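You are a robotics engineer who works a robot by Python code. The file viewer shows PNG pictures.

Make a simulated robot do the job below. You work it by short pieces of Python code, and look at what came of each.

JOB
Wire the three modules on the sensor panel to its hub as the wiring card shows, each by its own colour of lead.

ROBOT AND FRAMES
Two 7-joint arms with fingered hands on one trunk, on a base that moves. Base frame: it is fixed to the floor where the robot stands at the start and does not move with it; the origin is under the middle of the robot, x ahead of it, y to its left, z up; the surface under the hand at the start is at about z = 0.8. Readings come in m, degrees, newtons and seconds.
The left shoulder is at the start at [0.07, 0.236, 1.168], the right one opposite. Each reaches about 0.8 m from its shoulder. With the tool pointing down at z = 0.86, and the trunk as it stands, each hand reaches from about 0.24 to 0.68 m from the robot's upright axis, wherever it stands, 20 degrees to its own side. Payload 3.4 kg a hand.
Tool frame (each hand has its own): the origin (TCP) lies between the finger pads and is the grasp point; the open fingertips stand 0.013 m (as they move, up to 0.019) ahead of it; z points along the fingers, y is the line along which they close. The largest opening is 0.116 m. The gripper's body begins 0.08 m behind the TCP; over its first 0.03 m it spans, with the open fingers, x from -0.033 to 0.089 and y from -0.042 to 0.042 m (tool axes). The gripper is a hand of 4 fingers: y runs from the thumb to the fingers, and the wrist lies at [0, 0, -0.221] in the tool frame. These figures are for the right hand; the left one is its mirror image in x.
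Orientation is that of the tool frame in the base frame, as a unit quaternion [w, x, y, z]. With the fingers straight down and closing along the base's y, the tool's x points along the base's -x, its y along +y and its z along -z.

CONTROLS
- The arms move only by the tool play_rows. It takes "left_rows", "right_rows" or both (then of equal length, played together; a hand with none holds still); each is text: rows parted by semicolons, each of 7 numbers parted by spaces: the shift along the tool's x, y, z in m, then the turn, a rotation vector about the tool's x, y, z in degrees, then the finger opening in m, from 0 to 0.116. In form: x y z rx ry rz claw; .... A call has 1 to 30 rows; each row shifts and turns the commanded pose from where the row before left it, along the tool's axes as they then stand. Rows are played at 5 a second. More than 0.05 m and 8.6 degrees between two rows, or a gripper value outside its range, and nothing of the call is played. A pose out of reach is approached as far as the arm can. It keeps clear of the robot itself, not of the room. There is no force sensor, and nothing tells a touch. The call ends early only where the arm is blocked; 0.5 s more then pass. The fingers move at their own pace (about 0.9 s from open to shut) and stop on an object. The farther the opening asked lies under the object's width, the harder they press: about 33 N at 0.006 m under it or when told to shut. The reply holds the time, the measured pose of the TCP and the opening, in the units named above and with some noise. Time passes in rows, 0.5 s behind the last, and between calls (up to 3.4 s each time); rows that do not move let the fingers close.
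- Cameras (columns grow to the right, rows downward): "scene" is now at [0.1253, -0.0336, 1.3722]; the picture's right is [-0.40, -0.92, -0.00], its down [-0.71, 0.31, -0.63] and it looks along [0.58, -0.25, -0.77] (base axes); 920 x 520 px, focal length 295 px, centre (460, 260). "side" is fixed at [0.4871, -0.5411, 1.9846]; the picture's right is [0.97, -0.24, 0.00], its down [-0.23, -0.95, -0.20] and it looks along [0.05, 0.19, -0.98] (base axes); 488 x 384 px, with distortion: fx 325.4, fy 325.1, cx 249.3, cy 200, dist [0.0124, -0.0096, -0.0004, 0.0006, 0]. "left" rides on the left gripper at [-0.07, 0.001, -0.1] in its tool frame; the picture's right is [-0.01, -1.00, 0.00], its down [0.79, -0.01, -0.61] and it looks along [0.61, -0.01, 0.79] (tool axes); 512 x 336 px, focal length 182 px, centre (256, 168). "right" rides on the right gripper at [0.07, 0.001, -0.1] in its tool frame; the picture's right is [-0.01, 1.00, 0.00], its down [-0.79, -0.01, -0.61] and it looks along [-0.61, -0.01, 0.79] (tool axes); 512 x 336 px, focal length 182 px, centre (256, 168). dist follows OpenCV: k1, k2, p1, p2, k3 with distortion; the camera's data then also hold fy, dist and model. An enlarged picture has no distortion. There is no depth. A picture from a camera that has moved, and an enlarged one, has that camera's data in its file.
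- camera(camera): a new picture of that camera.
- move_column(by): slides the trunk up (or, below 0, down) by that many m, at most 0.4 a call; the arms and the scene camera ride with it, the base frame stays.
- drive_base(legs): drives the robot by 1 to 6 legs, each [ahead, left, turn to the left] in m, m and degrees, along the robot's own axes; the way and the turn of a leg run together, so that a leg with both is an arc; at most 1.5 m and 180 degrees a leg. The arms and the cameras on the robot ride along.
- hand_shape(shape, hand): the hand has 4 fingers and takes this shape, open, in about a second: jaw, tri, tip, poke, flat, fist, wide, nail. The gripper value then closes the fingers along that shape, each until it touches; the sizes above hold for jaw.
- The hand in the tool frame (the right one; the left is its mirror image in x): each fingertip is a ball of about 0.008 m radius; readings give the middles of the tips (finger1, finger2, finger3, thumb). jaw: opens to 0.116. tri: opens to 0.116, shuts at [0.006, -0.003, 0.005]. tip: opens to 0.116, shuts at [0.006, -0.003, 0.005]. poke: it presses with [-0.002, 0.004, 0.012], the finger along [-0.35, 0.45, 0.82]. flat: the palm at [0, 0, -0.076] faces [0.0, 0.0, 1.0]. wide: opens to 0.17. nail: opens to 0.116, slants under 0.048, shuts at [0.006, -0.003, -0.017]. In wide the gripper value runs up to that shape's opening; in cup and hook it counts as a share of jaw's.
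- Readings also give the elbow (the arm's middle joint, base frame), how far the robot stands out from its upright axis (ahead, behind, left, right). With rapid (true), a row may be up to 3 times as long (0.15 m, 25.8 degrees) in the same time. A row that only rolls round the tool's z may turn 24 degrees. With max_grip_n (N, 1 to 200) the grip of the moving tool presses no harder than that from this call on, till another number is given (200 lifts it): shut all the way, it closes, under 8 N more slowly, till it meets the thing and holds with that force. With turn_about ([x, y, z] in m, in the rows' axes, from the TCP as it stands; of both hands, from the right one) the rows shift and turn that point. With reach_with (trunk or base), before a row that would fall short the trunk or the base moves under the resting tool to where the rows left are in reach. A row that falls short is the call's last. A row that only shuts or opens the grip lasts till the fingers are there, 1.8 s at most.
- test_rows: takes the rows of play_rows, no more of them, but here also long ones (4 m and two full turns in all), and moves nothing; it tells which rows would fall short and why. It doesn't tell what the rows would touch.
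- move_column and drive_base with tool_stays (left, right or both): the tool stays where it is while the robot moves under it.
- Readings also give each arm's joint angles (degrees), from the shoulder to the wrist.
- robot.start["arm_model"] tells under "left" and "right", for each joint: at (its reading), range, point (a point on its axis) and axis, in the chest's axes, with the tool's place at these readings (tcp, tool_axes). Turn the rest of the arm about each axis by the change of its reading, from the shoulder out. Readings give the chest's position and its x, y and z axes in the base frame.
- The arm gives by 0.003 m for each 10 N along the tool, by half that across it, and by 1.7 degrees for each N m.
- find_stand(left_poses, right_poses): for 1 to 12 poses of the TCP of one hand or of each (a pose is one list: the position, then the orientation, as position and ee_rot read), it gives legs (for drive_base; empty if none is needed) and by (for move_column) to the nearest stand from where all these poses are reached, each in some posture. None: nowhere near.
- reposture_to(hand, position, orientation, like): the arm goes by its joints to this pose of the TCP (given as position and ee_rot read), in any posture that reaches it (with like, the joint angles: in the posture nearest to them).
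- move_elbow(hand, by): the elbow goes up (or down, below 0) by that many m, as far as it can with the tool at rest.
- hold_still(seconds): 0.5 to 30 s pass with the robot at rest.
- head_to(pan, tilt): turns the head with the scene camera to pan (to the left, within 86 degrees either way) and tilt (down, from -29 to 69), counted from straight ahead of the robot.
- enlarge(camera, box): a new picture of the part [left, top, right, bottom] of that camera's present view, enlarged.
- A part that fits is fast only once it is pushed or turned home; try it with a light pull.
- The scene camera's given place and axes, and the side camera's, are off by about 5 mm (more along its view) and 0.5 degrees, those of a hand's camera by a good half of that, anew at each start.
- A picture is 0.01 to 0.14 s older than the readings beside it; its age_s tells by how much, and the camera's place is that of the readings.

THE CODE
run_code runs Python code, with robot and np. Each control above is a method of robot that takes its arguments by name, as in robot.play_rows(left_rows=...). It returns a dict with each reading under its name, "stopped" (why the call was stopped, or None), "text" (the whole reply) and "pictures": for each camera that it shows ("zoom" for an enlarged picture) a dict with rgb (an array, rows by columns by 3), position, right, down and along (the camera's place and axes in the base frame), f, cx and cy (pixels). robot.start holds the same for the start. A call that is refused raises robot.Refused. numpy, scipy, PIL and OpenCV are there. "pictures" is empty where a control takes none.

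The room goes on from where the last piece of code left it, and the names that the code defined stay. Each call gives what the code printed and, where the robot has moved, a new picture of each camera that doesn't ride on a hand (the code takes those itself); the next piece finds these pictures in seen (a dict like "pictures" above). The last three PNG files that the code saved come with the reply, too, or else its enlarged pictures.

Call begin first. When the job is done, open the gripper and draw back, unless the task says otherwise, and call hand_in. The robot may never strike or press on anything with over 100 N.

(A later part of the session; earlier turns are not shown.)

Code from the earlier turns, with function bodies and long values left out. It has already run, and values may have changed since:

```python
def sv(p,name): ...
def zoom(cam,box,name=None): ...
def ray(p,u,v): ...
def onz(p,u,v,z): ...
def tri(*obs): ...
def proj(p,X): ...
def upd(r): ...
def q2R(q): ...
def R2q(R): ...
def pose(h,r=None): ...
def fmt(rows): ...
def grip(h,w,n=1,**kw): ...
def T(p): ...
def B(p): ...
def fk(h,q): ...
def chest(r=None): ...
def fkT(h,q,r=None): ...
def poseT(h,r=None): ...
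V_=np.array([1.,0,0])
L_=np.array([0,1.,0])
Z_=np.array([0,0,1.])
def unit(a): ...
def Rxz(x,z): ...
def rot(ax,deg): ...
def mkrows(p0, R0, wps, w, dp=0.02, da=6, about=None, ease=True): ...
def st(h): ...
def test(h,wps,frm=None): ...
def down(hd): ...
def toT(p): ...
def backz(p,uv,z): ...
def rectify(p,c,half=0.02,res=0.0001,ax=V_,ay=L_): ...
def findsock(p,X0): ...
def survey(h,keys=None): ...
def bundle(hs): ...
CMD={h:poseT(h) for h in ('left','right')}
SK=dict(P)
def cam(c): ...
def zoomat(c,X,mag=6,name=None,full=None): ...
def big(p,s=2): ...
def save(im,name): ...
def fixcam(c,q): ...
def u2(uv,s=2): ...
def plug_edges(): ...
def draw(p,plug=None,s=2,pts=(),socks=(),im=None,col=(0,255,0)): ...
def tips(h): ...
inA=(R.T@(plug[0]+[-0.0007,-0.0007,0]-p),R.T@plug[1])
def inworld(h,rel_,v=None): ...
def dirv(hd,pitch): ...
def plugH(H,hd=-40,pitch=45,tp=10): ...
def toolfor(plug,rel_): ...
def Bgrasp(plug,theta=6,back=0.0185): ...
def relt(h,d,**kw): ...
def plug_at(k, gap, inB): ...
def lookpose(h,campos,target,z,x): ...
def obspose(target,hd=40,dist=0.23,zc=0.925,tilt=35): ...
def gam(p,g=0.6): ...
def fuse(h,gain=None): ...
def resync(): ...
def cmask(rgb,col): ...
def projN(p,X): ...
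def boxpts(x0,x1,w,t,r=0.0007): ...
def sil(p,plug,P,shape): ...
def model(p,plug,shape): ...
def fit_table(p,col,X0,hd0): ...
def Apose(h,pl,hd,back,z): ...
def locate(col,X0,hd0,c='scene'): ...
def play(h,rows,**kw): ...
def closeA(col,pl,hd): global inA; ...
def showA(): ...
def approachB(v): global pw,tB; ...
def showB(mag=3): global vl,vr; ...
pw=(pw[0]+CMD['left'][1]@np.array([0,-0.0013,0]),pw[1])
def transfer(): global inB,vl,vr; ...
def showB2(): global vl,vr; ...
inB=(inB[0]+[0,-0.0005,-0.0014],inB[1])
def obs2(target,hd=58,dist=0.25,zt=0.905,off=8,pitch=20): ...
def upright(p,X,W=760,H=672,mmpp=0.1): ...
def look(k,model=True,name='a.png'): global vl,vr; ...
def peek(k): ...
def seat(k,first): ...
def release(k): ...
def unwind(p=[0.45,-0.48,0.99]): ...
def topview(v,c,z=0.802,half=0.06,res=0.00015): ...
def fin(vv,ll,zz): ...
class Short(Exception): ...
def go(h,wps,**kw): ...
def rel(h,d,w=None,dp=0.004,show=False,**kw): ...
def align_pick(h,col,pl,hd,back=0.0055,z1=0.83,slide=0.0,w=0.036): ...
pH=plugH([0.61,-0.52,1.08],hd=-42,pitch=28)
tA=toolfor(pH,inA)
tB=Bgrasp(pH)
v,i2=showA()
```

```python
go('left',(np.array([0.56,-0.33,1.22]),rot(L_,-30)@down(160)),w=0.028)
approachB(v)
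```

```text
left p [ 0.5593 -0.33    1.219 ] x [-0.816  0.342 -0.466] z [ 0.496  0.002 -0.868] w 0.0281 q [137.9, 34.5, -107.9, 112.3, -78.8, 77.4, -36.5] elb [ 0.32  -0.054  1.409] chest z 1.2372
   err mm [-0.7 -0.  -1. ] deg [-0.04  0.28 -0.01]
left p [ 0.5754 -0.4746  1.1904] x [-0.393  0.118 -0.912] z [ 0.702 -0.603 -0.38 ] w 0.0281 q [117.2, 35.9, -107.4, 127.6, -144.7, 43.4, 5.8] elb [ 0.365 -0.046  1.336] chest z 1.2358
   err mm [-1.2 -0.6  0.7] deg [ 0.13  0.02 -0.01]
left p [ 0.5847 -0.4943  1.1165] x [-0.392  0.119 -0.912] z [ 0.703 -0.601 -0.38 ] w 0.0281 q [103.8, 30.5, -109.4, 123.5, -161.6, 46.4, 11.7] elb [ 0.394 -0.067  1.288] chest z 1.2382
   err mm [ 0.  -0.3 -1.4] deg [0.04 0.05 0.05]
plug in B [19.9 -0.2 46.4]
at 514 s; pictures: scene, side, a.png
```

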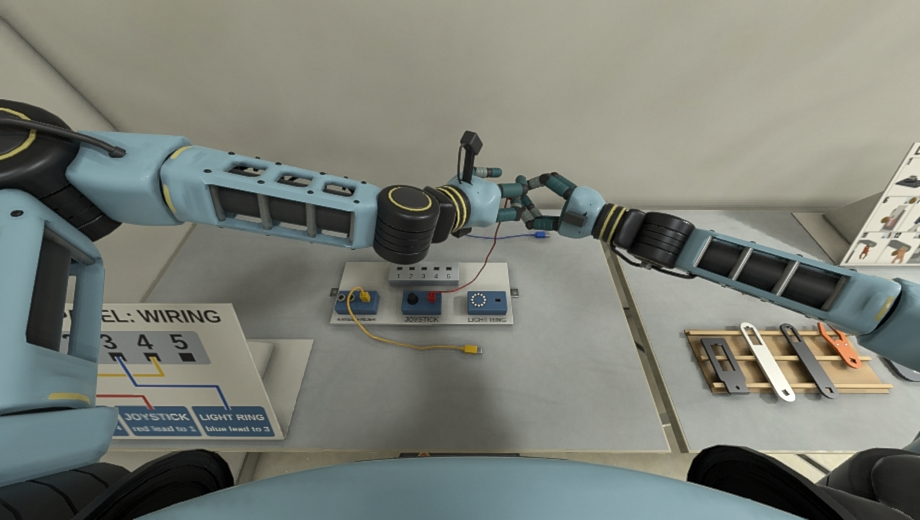

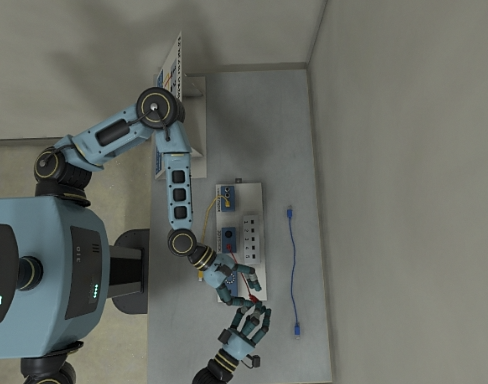

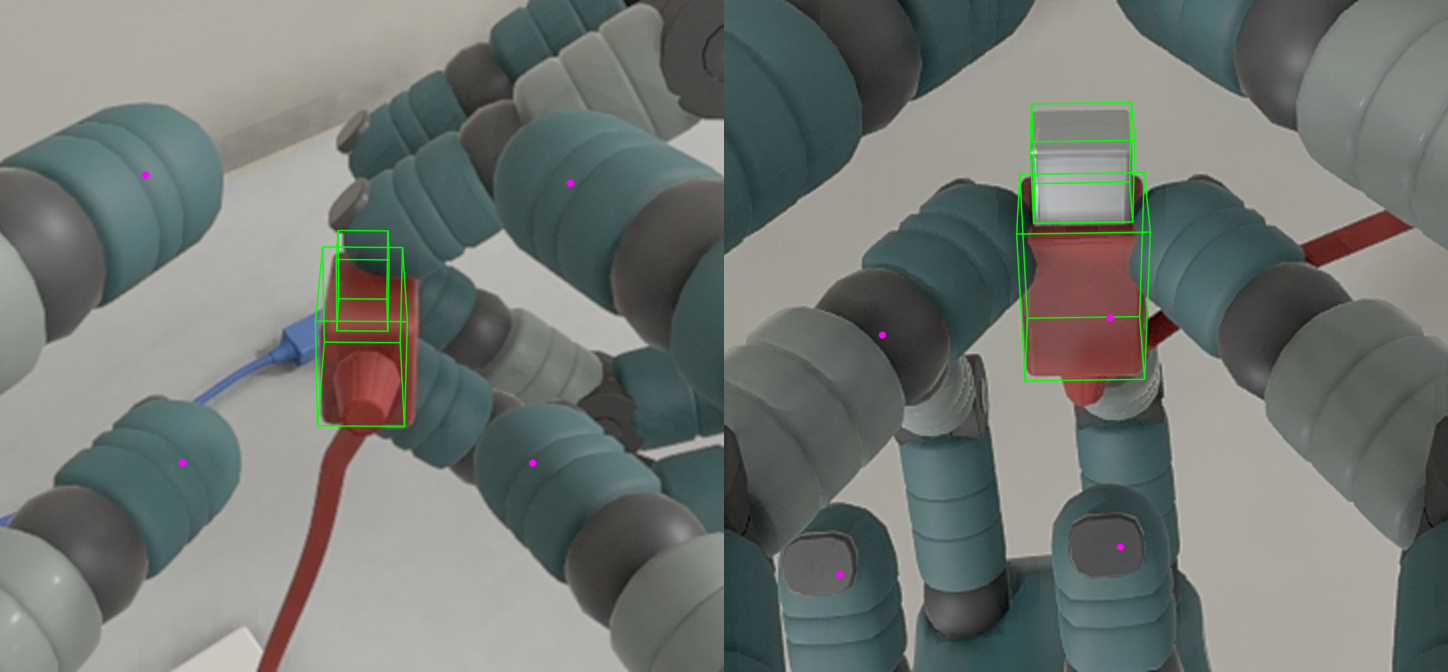

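```python
pw=(pw[0]+CMD['left'][1]@np.array([0,-0.0012,-0.0006]),pw[1])
relt('left',[-0.0006,-0.0014,0.0245],dp=0.006); upd(robot.hold_still(seconds=0.5)); showB()
```

```text
plug in B [21.1 -0.  20.6]
at 516 s; pictures: scene, side, a.png
```

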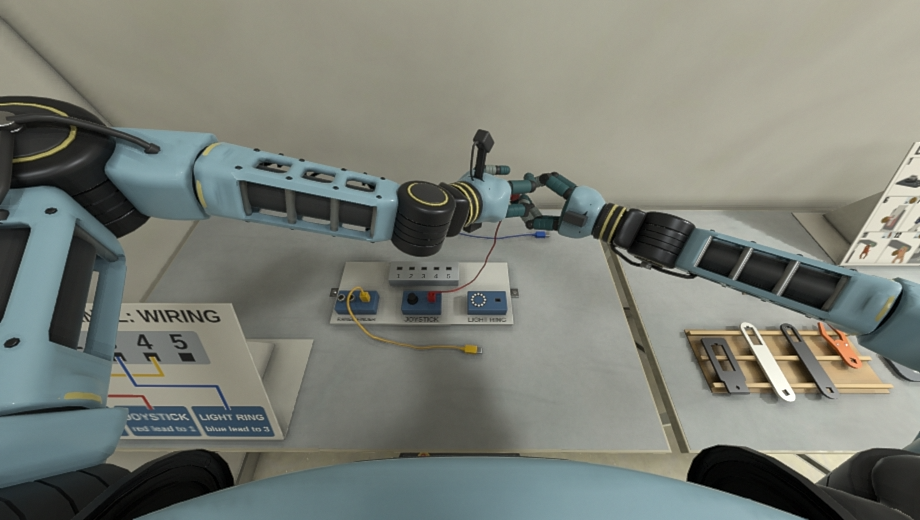

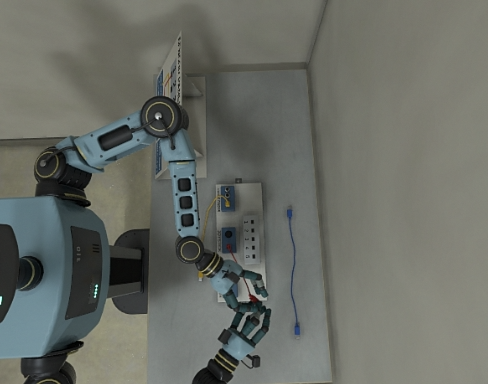

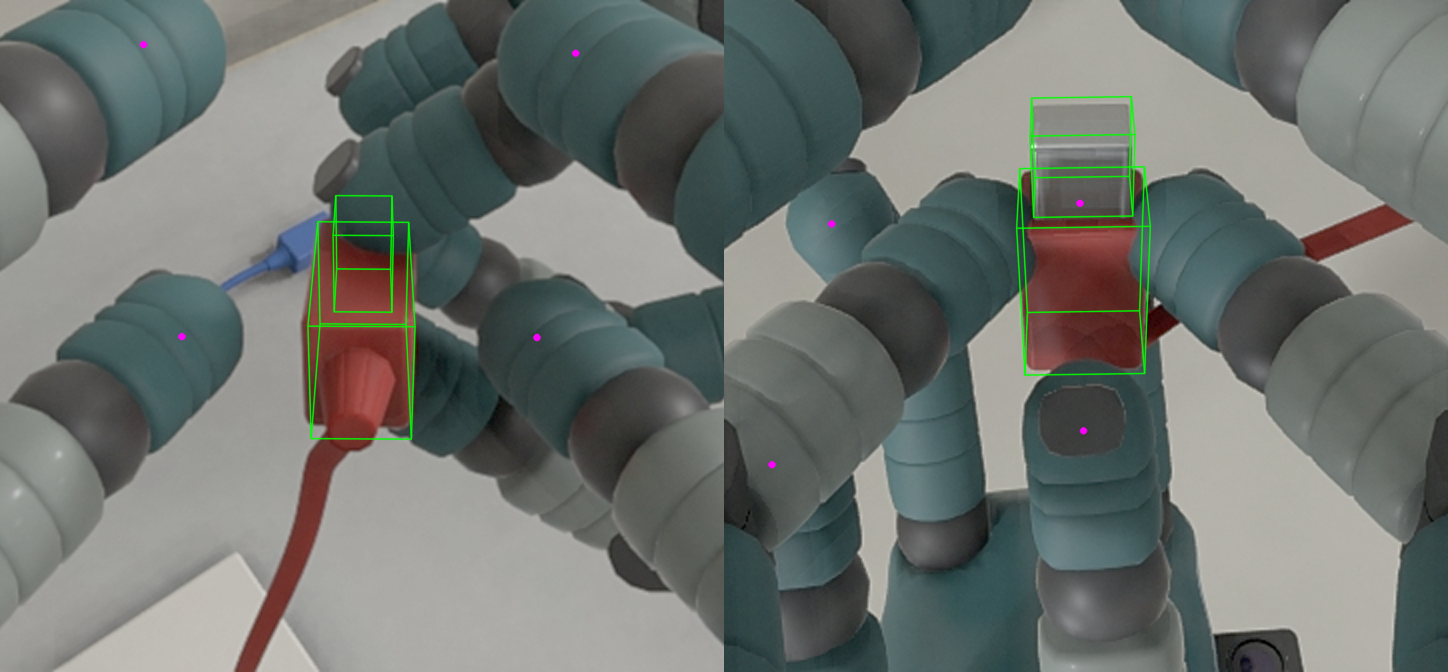

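```python
relt('left',[-0.0005,0,0.0003]); vl=cam('left'); transfer()
```

```text
0.0028 [[-0.0194, 0.0056, 0.0046], [0.0192, 0.0116, 0.0043], [0.0197, -0.0111, 0.0039], [-0.0189, -0.0036, 0.0026]]
inB [21.285  -0.0804 20.4952] [[ 0.104 -0.995  0.001]
 [-0.001 -0.001 -1.   ]
 [ 0.995  0.104 -0.001]]
at 525 s; pictures: scene, side, a.png
```

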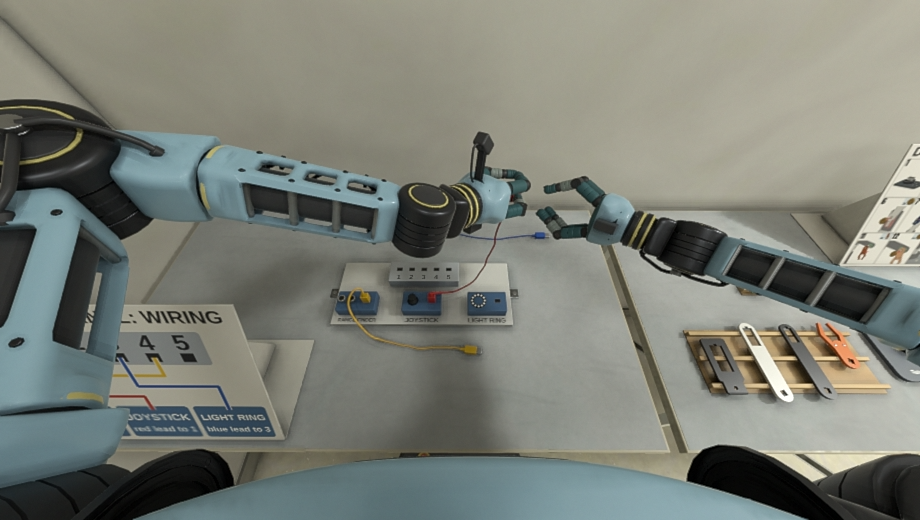

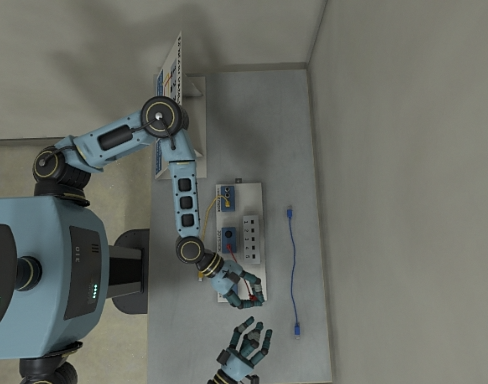

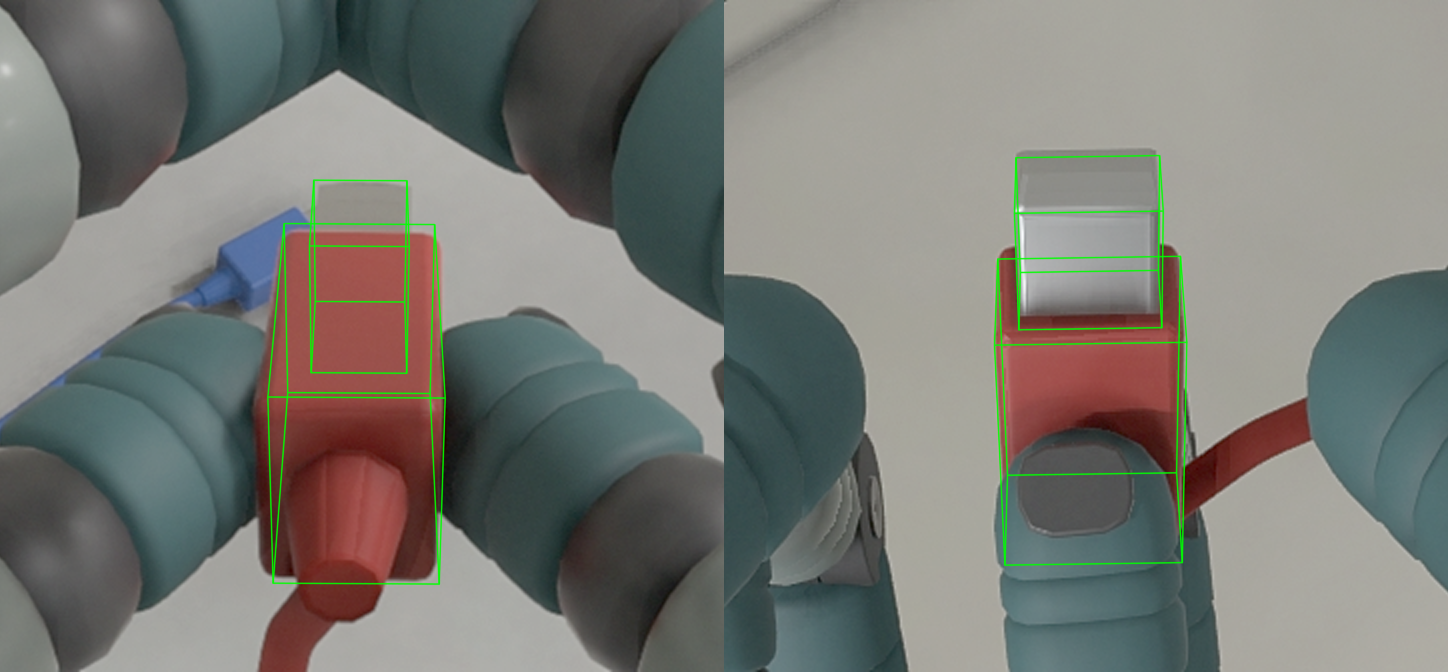

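```python
inB=(inB[0]+[0,0.0002,0],rot(V_,1.4)@inB[1]); print(inB[1][:,0])
relt('right',[0,0,-0.07],dp=0.02)
tI=toolfor(plug_at('1',0.02,inB),inB)
go('left',[(np.array([0.53,-0.38,1.11]),rot(L_,-20)@rot(Z_,40)@tI[1]),(np.array([0.55,-0.20,1.04]),rot(Z_,10)@tI[1])],dp=0.015,da=5)
go('left',(np.array([0.60,-0.17,0.97]),tI[1]),dp=0.012,da=5)
zoomat('scene',[0.55,-0.27,0.87],mag=3,name='b.png'); zoomat('side',[0.55,-0.27,0.87],mag=4,name='c.png');
vl=zoomat('left',inworld('left',inB)[0],mag=1.5); save(draw(gam(vl),inworld('left',inB,vl),socks=[SK['1']]),'a.png')
```

```text
[ 0.1037 -0.0254  0.9943]
left p [ 0.5511 -0.199   1.0386] x [-0.172  0.98  -0.104] z [ 0.042 -0.098 -0.994] w 0.0027 q [122.3, 52.8, -125.7, 108.0, -72.2, 70.2, -124.2] elb [0.315 0.018 1.325] chest z 1.2423
   err mm [ 1.1  1.  -1.4] deg [ 0.07 -0.03  0.09]
left p [ 0.6019 -0.1695  0.9708] x [-0.005  0.994 -0.105] z [ 0.031 -0.105 -0.994] w 0.0027 q [106.7, 49.0, -121.5, 91.8, -75.1, 66.2, -144.0] elb [0.345 0.006 1.285] chest z 1.2411
   err mm [1.9 0.5 0.8] deg [-0.32 -0.06 -0.22]
at 535 s; pictures: scene, side, b.png, c.png, a.png
```

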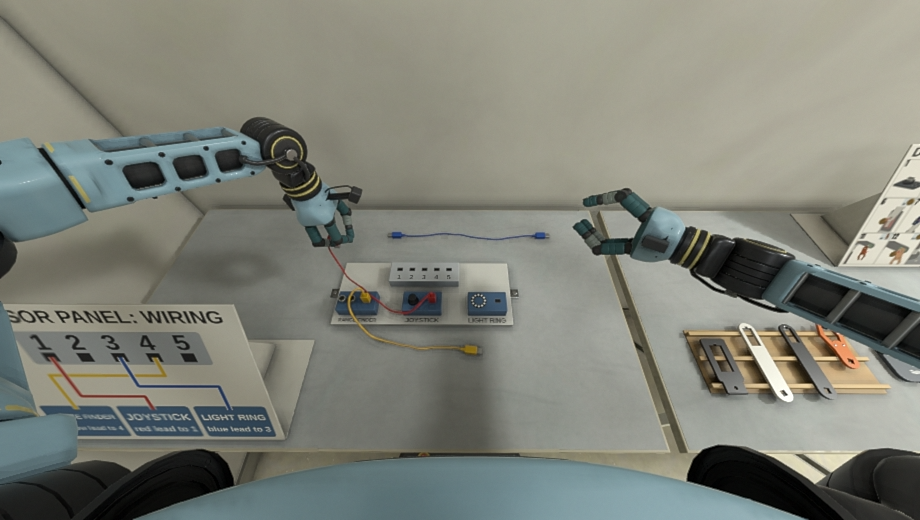

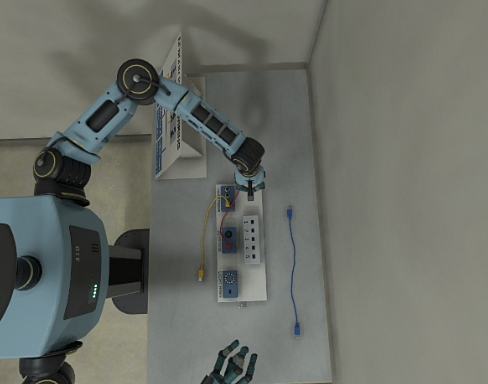

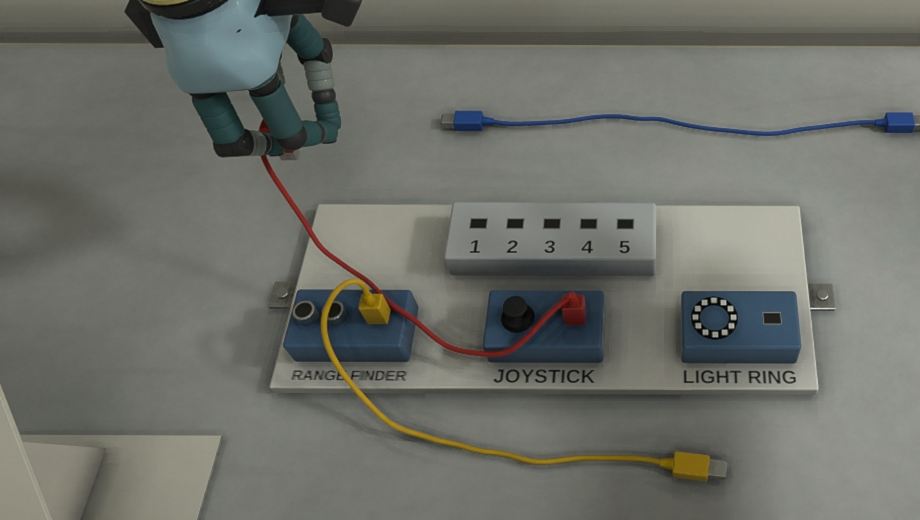

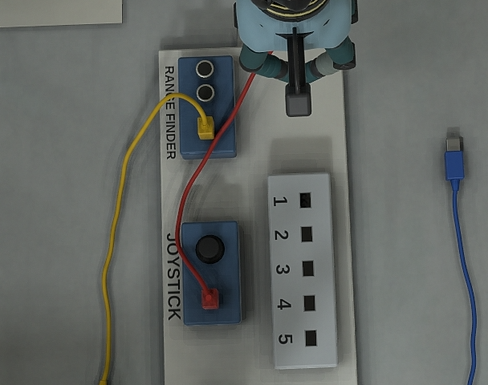

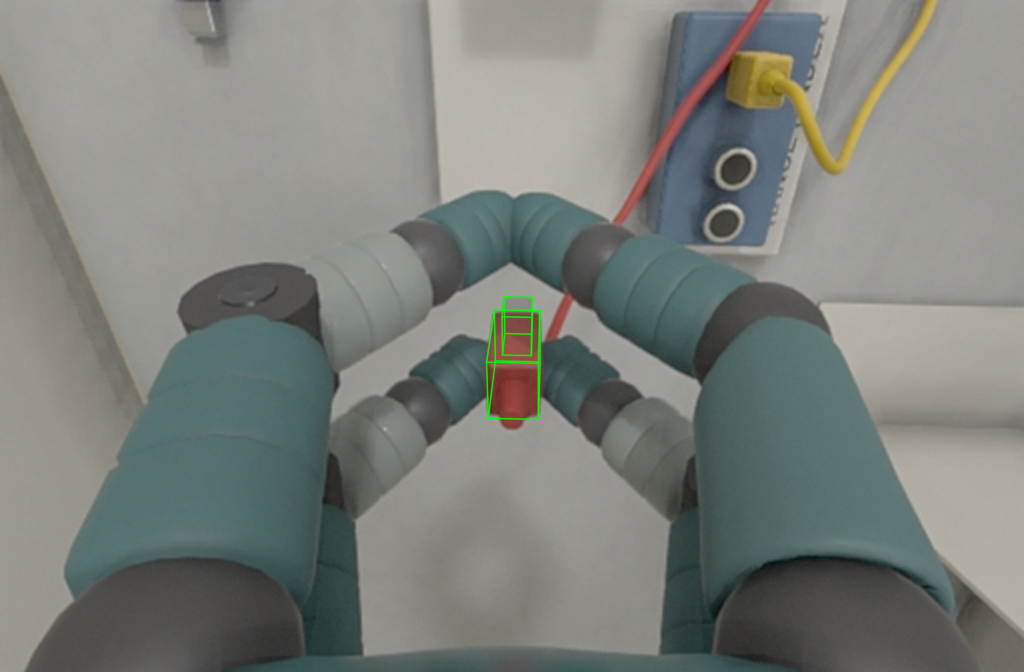

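```python
go('left',(np.array([0.61,-0.19,0.90]),tI[1]),dp=0.008)
vl=zoomat('left',inworld('left',inB)[0],mag=1.5); i1=big(gam(vl),1.5)
go('left',tI,dp=0.008)
vl=zoomat('left',inworld('left',inB)[0],mag=1.5); i2=draw(gam(vl),None,socks=[SK['1']],s=1.5); save(np.hstack([i1,i2]),'a.png')
zoomat('scene',[0.55,-0.27,0.87],mag=3,name='b.png'); zoomat('side',[0.55,-0.27,0.87],mag=4,name='c.png');
```

```text
left p [ 0.6101 -0.1897  0.9009] x [-0.005  0.994 -0.105] z [ 0.028 -0.105 -0.994] w 0.0027 q [96.9, 42.3, -121.8, 85.0, -77.6, 58.5, -143.2] elb [ 0.368 -0.019  1.252] chest z 1.2411
   err mm [0.1 0.3 0.9] deg [-0.16 -0.07 -0.22]
left p [ 0.6047 -0.2915  0.8967] x [ 0.     0.995 -0.102] z [ 0.025 -0.102 -0.994] w 0.0027 q [96.3, 28.7, -121.1, 84.5, -78.0, 57.3, -130.4] elb [ 0.403 -0.073  1.253] chest z 1.239
   err mm [0.3 0.4 0.1] deg [0.04 0.07 0.09]
at 541 s; pictures: scene, side, a.png, b.png, c.png
```

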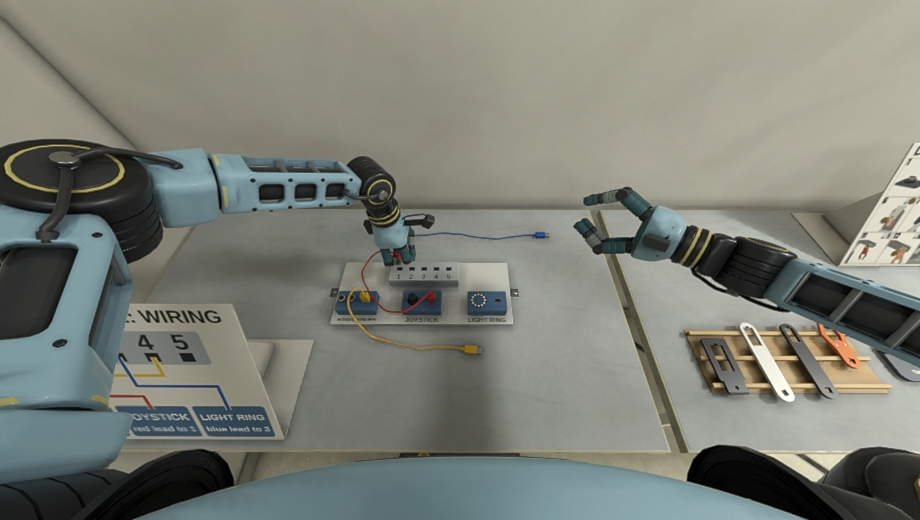

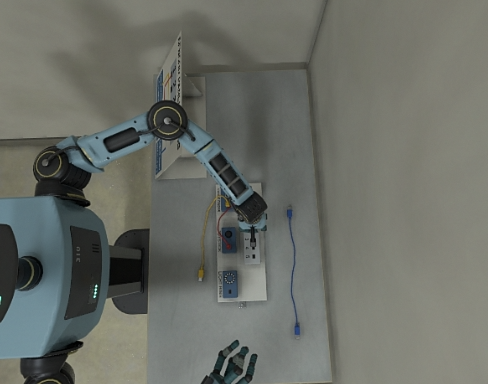

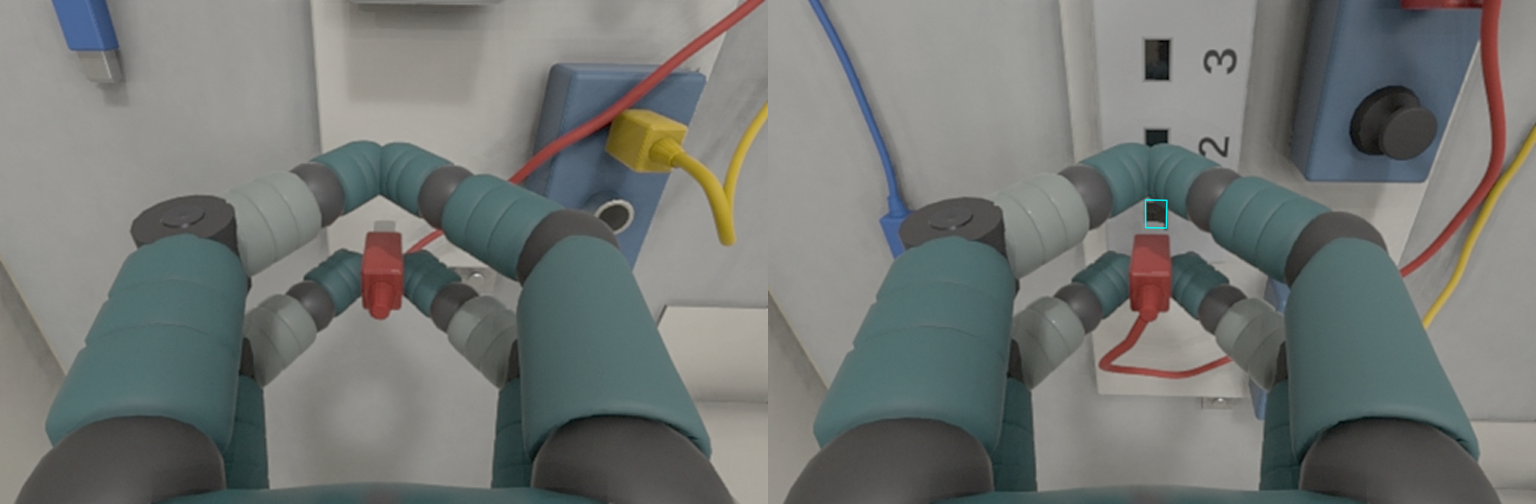

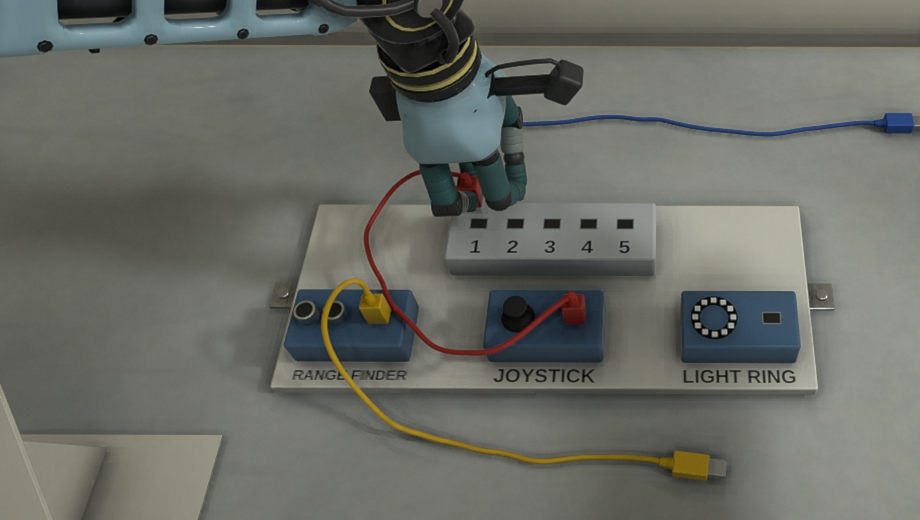

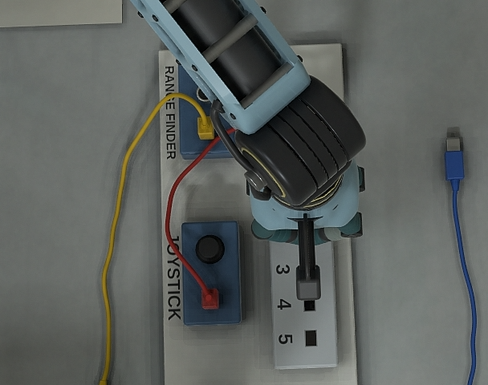

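```python
tO=obs2(SK['1'],hd=50,dist=0.27,zt=0.918,pitch=17); print(tO[0])
wpsO=[(tO[0]+[0.02,-0.07,0.06],tO[1]),tO]
r=test('right',wpsO)
if 'every row' in r['text']:
    go('right',wpsO[0]); go('right',wpsO[1],dp=0.012)
    rel('left',[0,0,-0.017],dp=0.003); upd(robot.hold_still(seconds=0.5))
    look('1',name='a.png'); look('1',model=False,name='b.png')
```

```text
[ 0.4546 -0.3649  0.918 ]
every row is in reach
right fingertips at the last pose, as now bent (base frame): [[0.377, -0.469, 0.896], [0.359, -0.436, 0.897], [0.37, -0.429, 0.938], [0.389, -0.462, 0.938]]
right p [ 0.4758 -0.4359  0.9777] x [ 0.667 -0.745  0.002] z [ 0.713  0.637 -0.292] w 0.0282 q [56.7, 55.6, -107.6, 138.1, -36.1, -48.8, -87.4] elb [ 0.308 -0.868  1.134] chest z 1.2371
   err mm [ 1.3 -1.  -0.3] deg [ 0.05  0.22 -0.07]
right p [ 0.454  -0.3663  0.919 ] x [ 0.67  -0.742  0.   ] z [ 0.71   0.641 -0.292] w 0.0282 q [47.8, 36.1, -109.0, 123.1, -42.1, -56.5, -85.9] elb [ 0.331 -0.796  1.074] chest z 1.2382
   err mm [-0.6 -1.4  1. ] deg [ 0.01 -0.08 -0.05]
tip-socket mm [ 0.2 -0.4  2.7] axis [ 0.003 -0.002 -1.   ] w [-0.002 -1.     0.002] cmd [ 0.6045 -0.2918  0.8796] meas [ 0.6045 -0.2926  0.8803] obs right [ 0.77 -0.64  0.  ]
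tip-socket mm [ 0.2 -0.4  2.7] axis [ 0.003 -0.002 -1.   ] w [-0.002 -1.     0.002] cmd [ 0.6045 -0.2918  0.8796] meas [ 0.6045 -0.2926  0.8803] obs right [ 0.77 -0.64  0.  ]
at 551 s; pictures: scene, side, a.png, b.png
```

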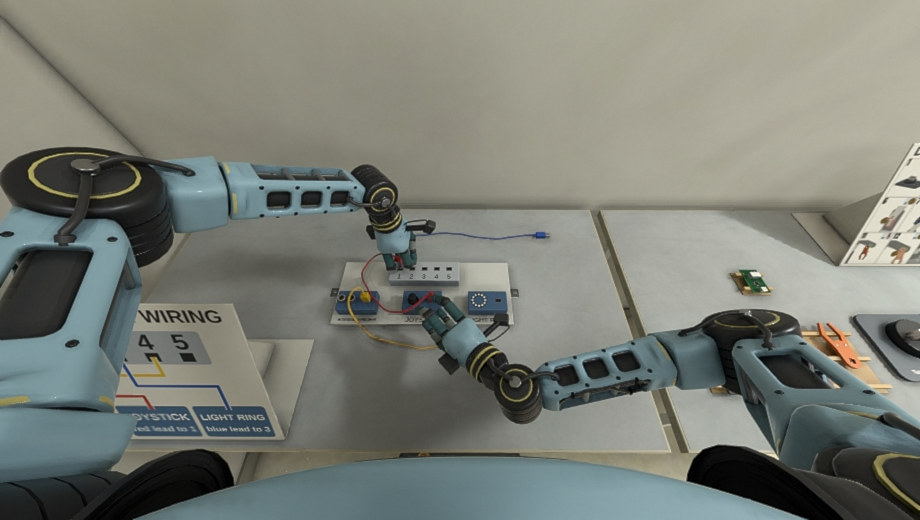

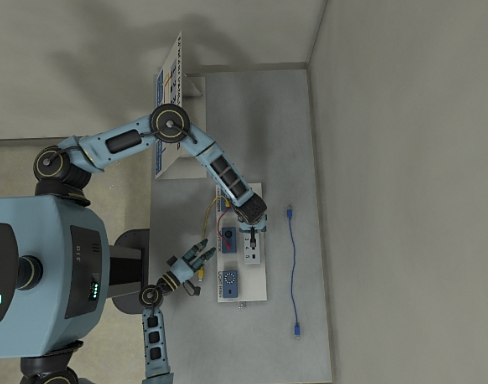

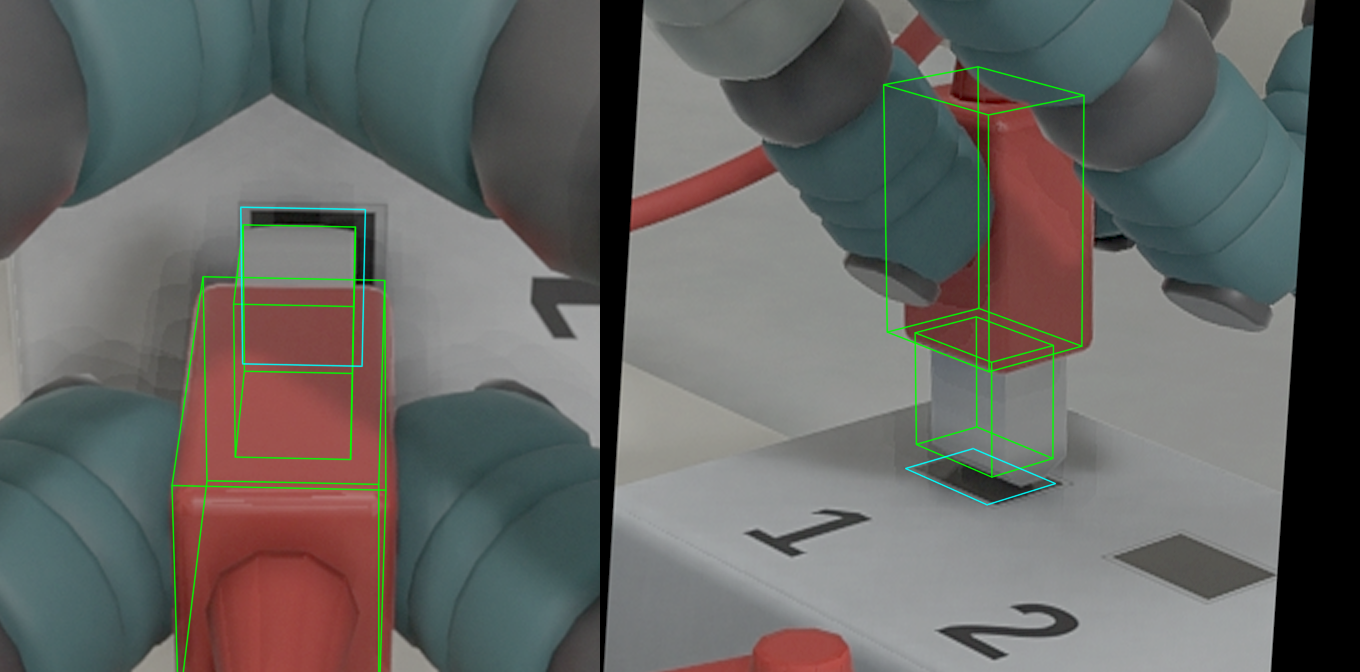

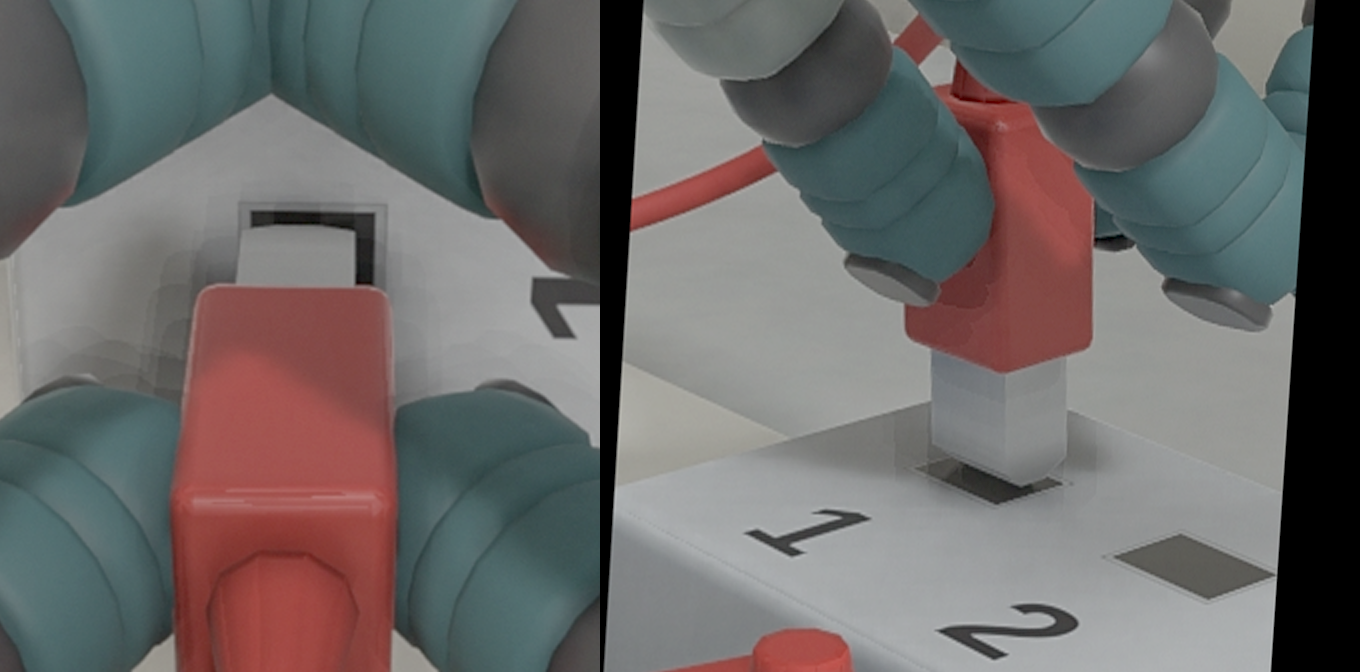

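```python
rel('left',[-0.0009,0.0002,-0.001],dp=0.001); rel('left',[0,0,-0.007],dp=0.001); look('1',model=False)
```

```text
tip-socket mm [-0.6  0.3 -5.2] axis [ 0.003  0.002 -1.   ] w [-0.001 -1.    -0.002] cmd [ 0.6036 -0.2916  0.8716] meas [ 0.6036 -0.2912  0.8716] obs right [ 0.77 -0.64  0.  ]
at 554 s; pictures: scene, side, a.png
```

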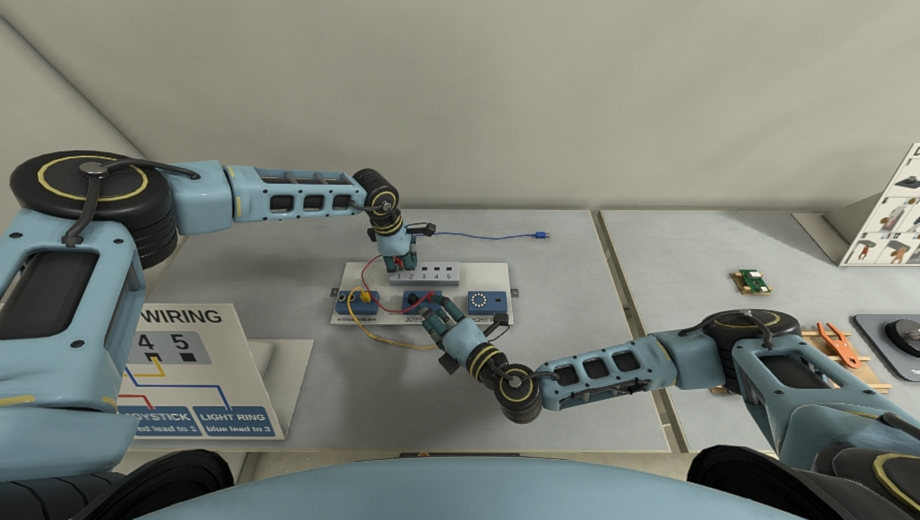

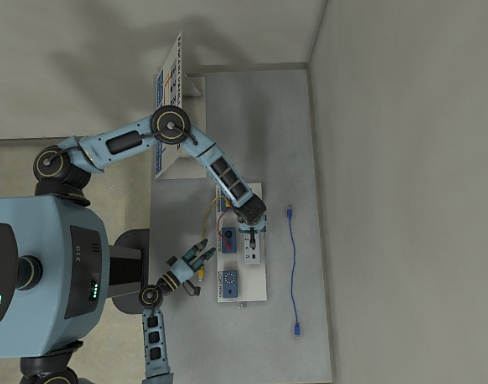

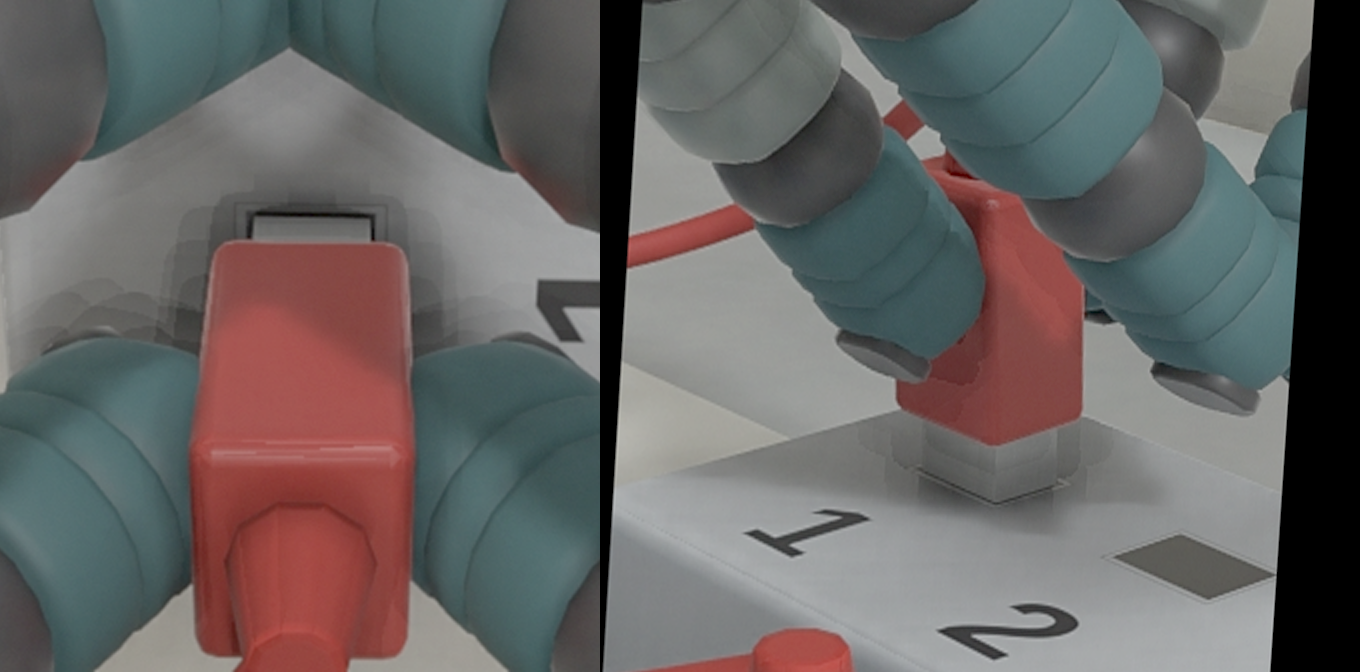

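```python
seat('1',0.0075)
```

```text
left p [ 0.6033 -0.292   0.869 ] x [ 0.003  0.995 -0.098] z [ 0.029 -0.098 -0.995] w 0.0028 q [92.8, 26.9, -121.7, 81.5, -79.6, 55.0, -130.4] elb [ 0.405 -0.08   1.235] chest z 1.2394
   err mm [-0.3 -0.4  4.9] deg [-0.18  0.32  0.25]
left p [ 0.605  -0.2926  0.8631] x [ 0.002  0.995 -0.097] z [ 0.027 -0.097 -0.995] w 0.0028 q [92.3, 26.7, -121.7, 81.1, -79.6, 54.7, -130.6] elb [ 0.406 -0.081  1.234] chest z 1.2394
   err mm [ 1.4 -1.   2.5] deg [-0.09  0.39  0.18]
cmd z 0.8606 meas z 0.8631 0.0028
left p [ 0.6049 -0.2925  0.8626] x [ 0.003  0.995 -0.095] z [ 0.028 -0.095 -0.995] w 0.0028 q [92.1, 26.6, -121.7, 80.8, -79.7, 54.7, -130.7] elb [ 0.406 -0.081  1.232] chest z 1.2394
   err mm [ 1.4 -0.9  5. ] deg [-0.16  0.49  0.26]
cmd z 0.8576 meas z 0.8626 0.0028
cmd z 0.8661 meas z 0.8636 0.0028
left p [ 0.6049 -0.2925  0.8629] x [ 0.002  0.995 -0.099] z [ 0.027 -0.099 -0.995] w 0.0028 q [92.1, 26.8, -121.6, 81.0, -79.8, 54.7, -130.6] elb [ 0.404 -0.08   1.234] chest z 1.2392
   err mm [ 1.4 -0.9  3.3] deg [-0.11  0.23  0.18]
cmd z 0.8636 meas z 0.8632 0.0028
at 563 s; pictures: scene, side, a.png
```

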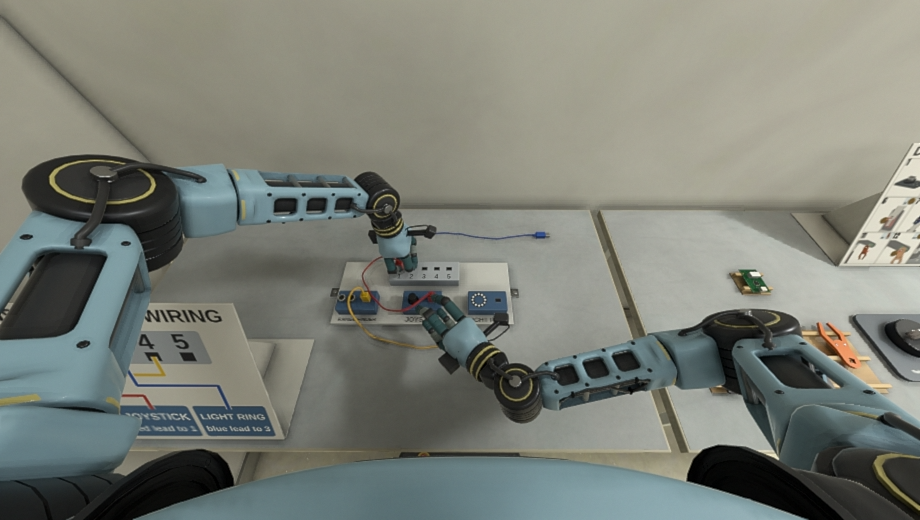

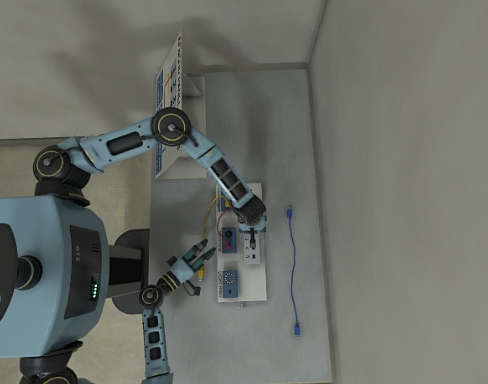

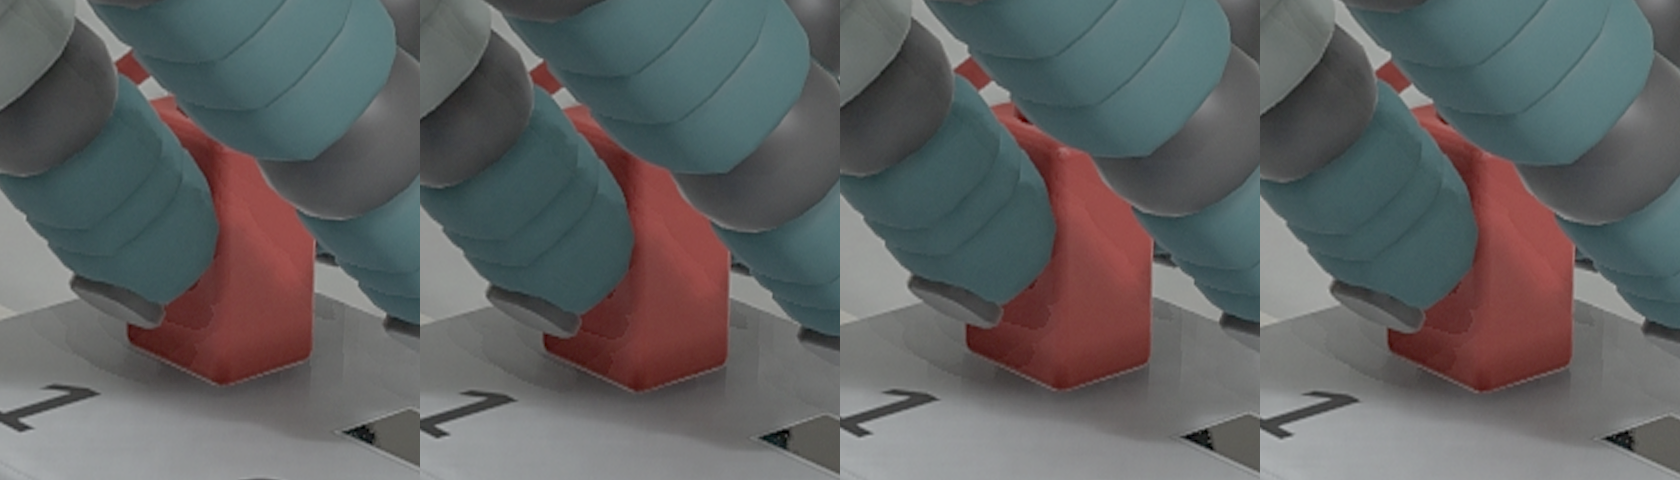

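```python
release('1')
go('left',(np.array([0.56,-0.20,1.15]),down(150)))
go('right',(tO[0]+[0.03,-0.06,0.06],tO[1]))
wps=unwind([0.52,-0.48,1.0])[:2]+[(np.array([0.56,-0.60,1.0]),down(-60))]
r=test('right',wps)
if 'every row' in r['text']: go('right',wps)
zoomat('scene',[0.58,-0.40,0.83],mag=3,name='b.png');
```

```text
left p [ 0.5588 -0.1985  1.1496] x [-0.867  0.499 -0.003] z [ 0.004  0.001 -1.   ] w 0.0257 q [130.8, 45.2, -119.0, 97.5, -62.9, 88.5, -76.2] elb [ 0.32  -0.01   1.365] chest z 1.2386
   err mm [-1.2  1.5 -0.4] deg [-0.19 -0.17 -0.06]
right p [ 0.4859 -0.424   0.9776] x [ 0.671 -0.742  0.001] z [ 0.709  0.641 -0.293] w 0.0282 q [57.3, 52.8, -106.4, 135.7, -33.9, -48.3, -87.9] elb [ 0.32  -0.856  1.129] chest z 1.2387
   err mm [ 1.3  0.9 -0.4] deg [-0.05 -0.11 -0.09]
every row is in reach
right fingertips at the last pose, as now bent (base frame): [[0.407, -0.729, 0.996], [0.396, -0.692, 0.996], [0.437, -0.679, 0.995], [0.449, -0.715, 0.995]]
right p [ 0.5616 -0.5993  0.9996] x [ 0.497 -0.868 -0.005] z [-0.005  0.002 -1.   ] w 0.0282 q [117.0, 40.3, -126.4, 103.4, -73.0, 68.6, 24.2] elb [ 0.369 -0.819  1.326] chest z 1.2381
   err mm [ 1.6  0.7 -0.4] deg [-0.2  -0.28  0.18]
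at 581 s; pictures: scene, side, a.png, b.png
```

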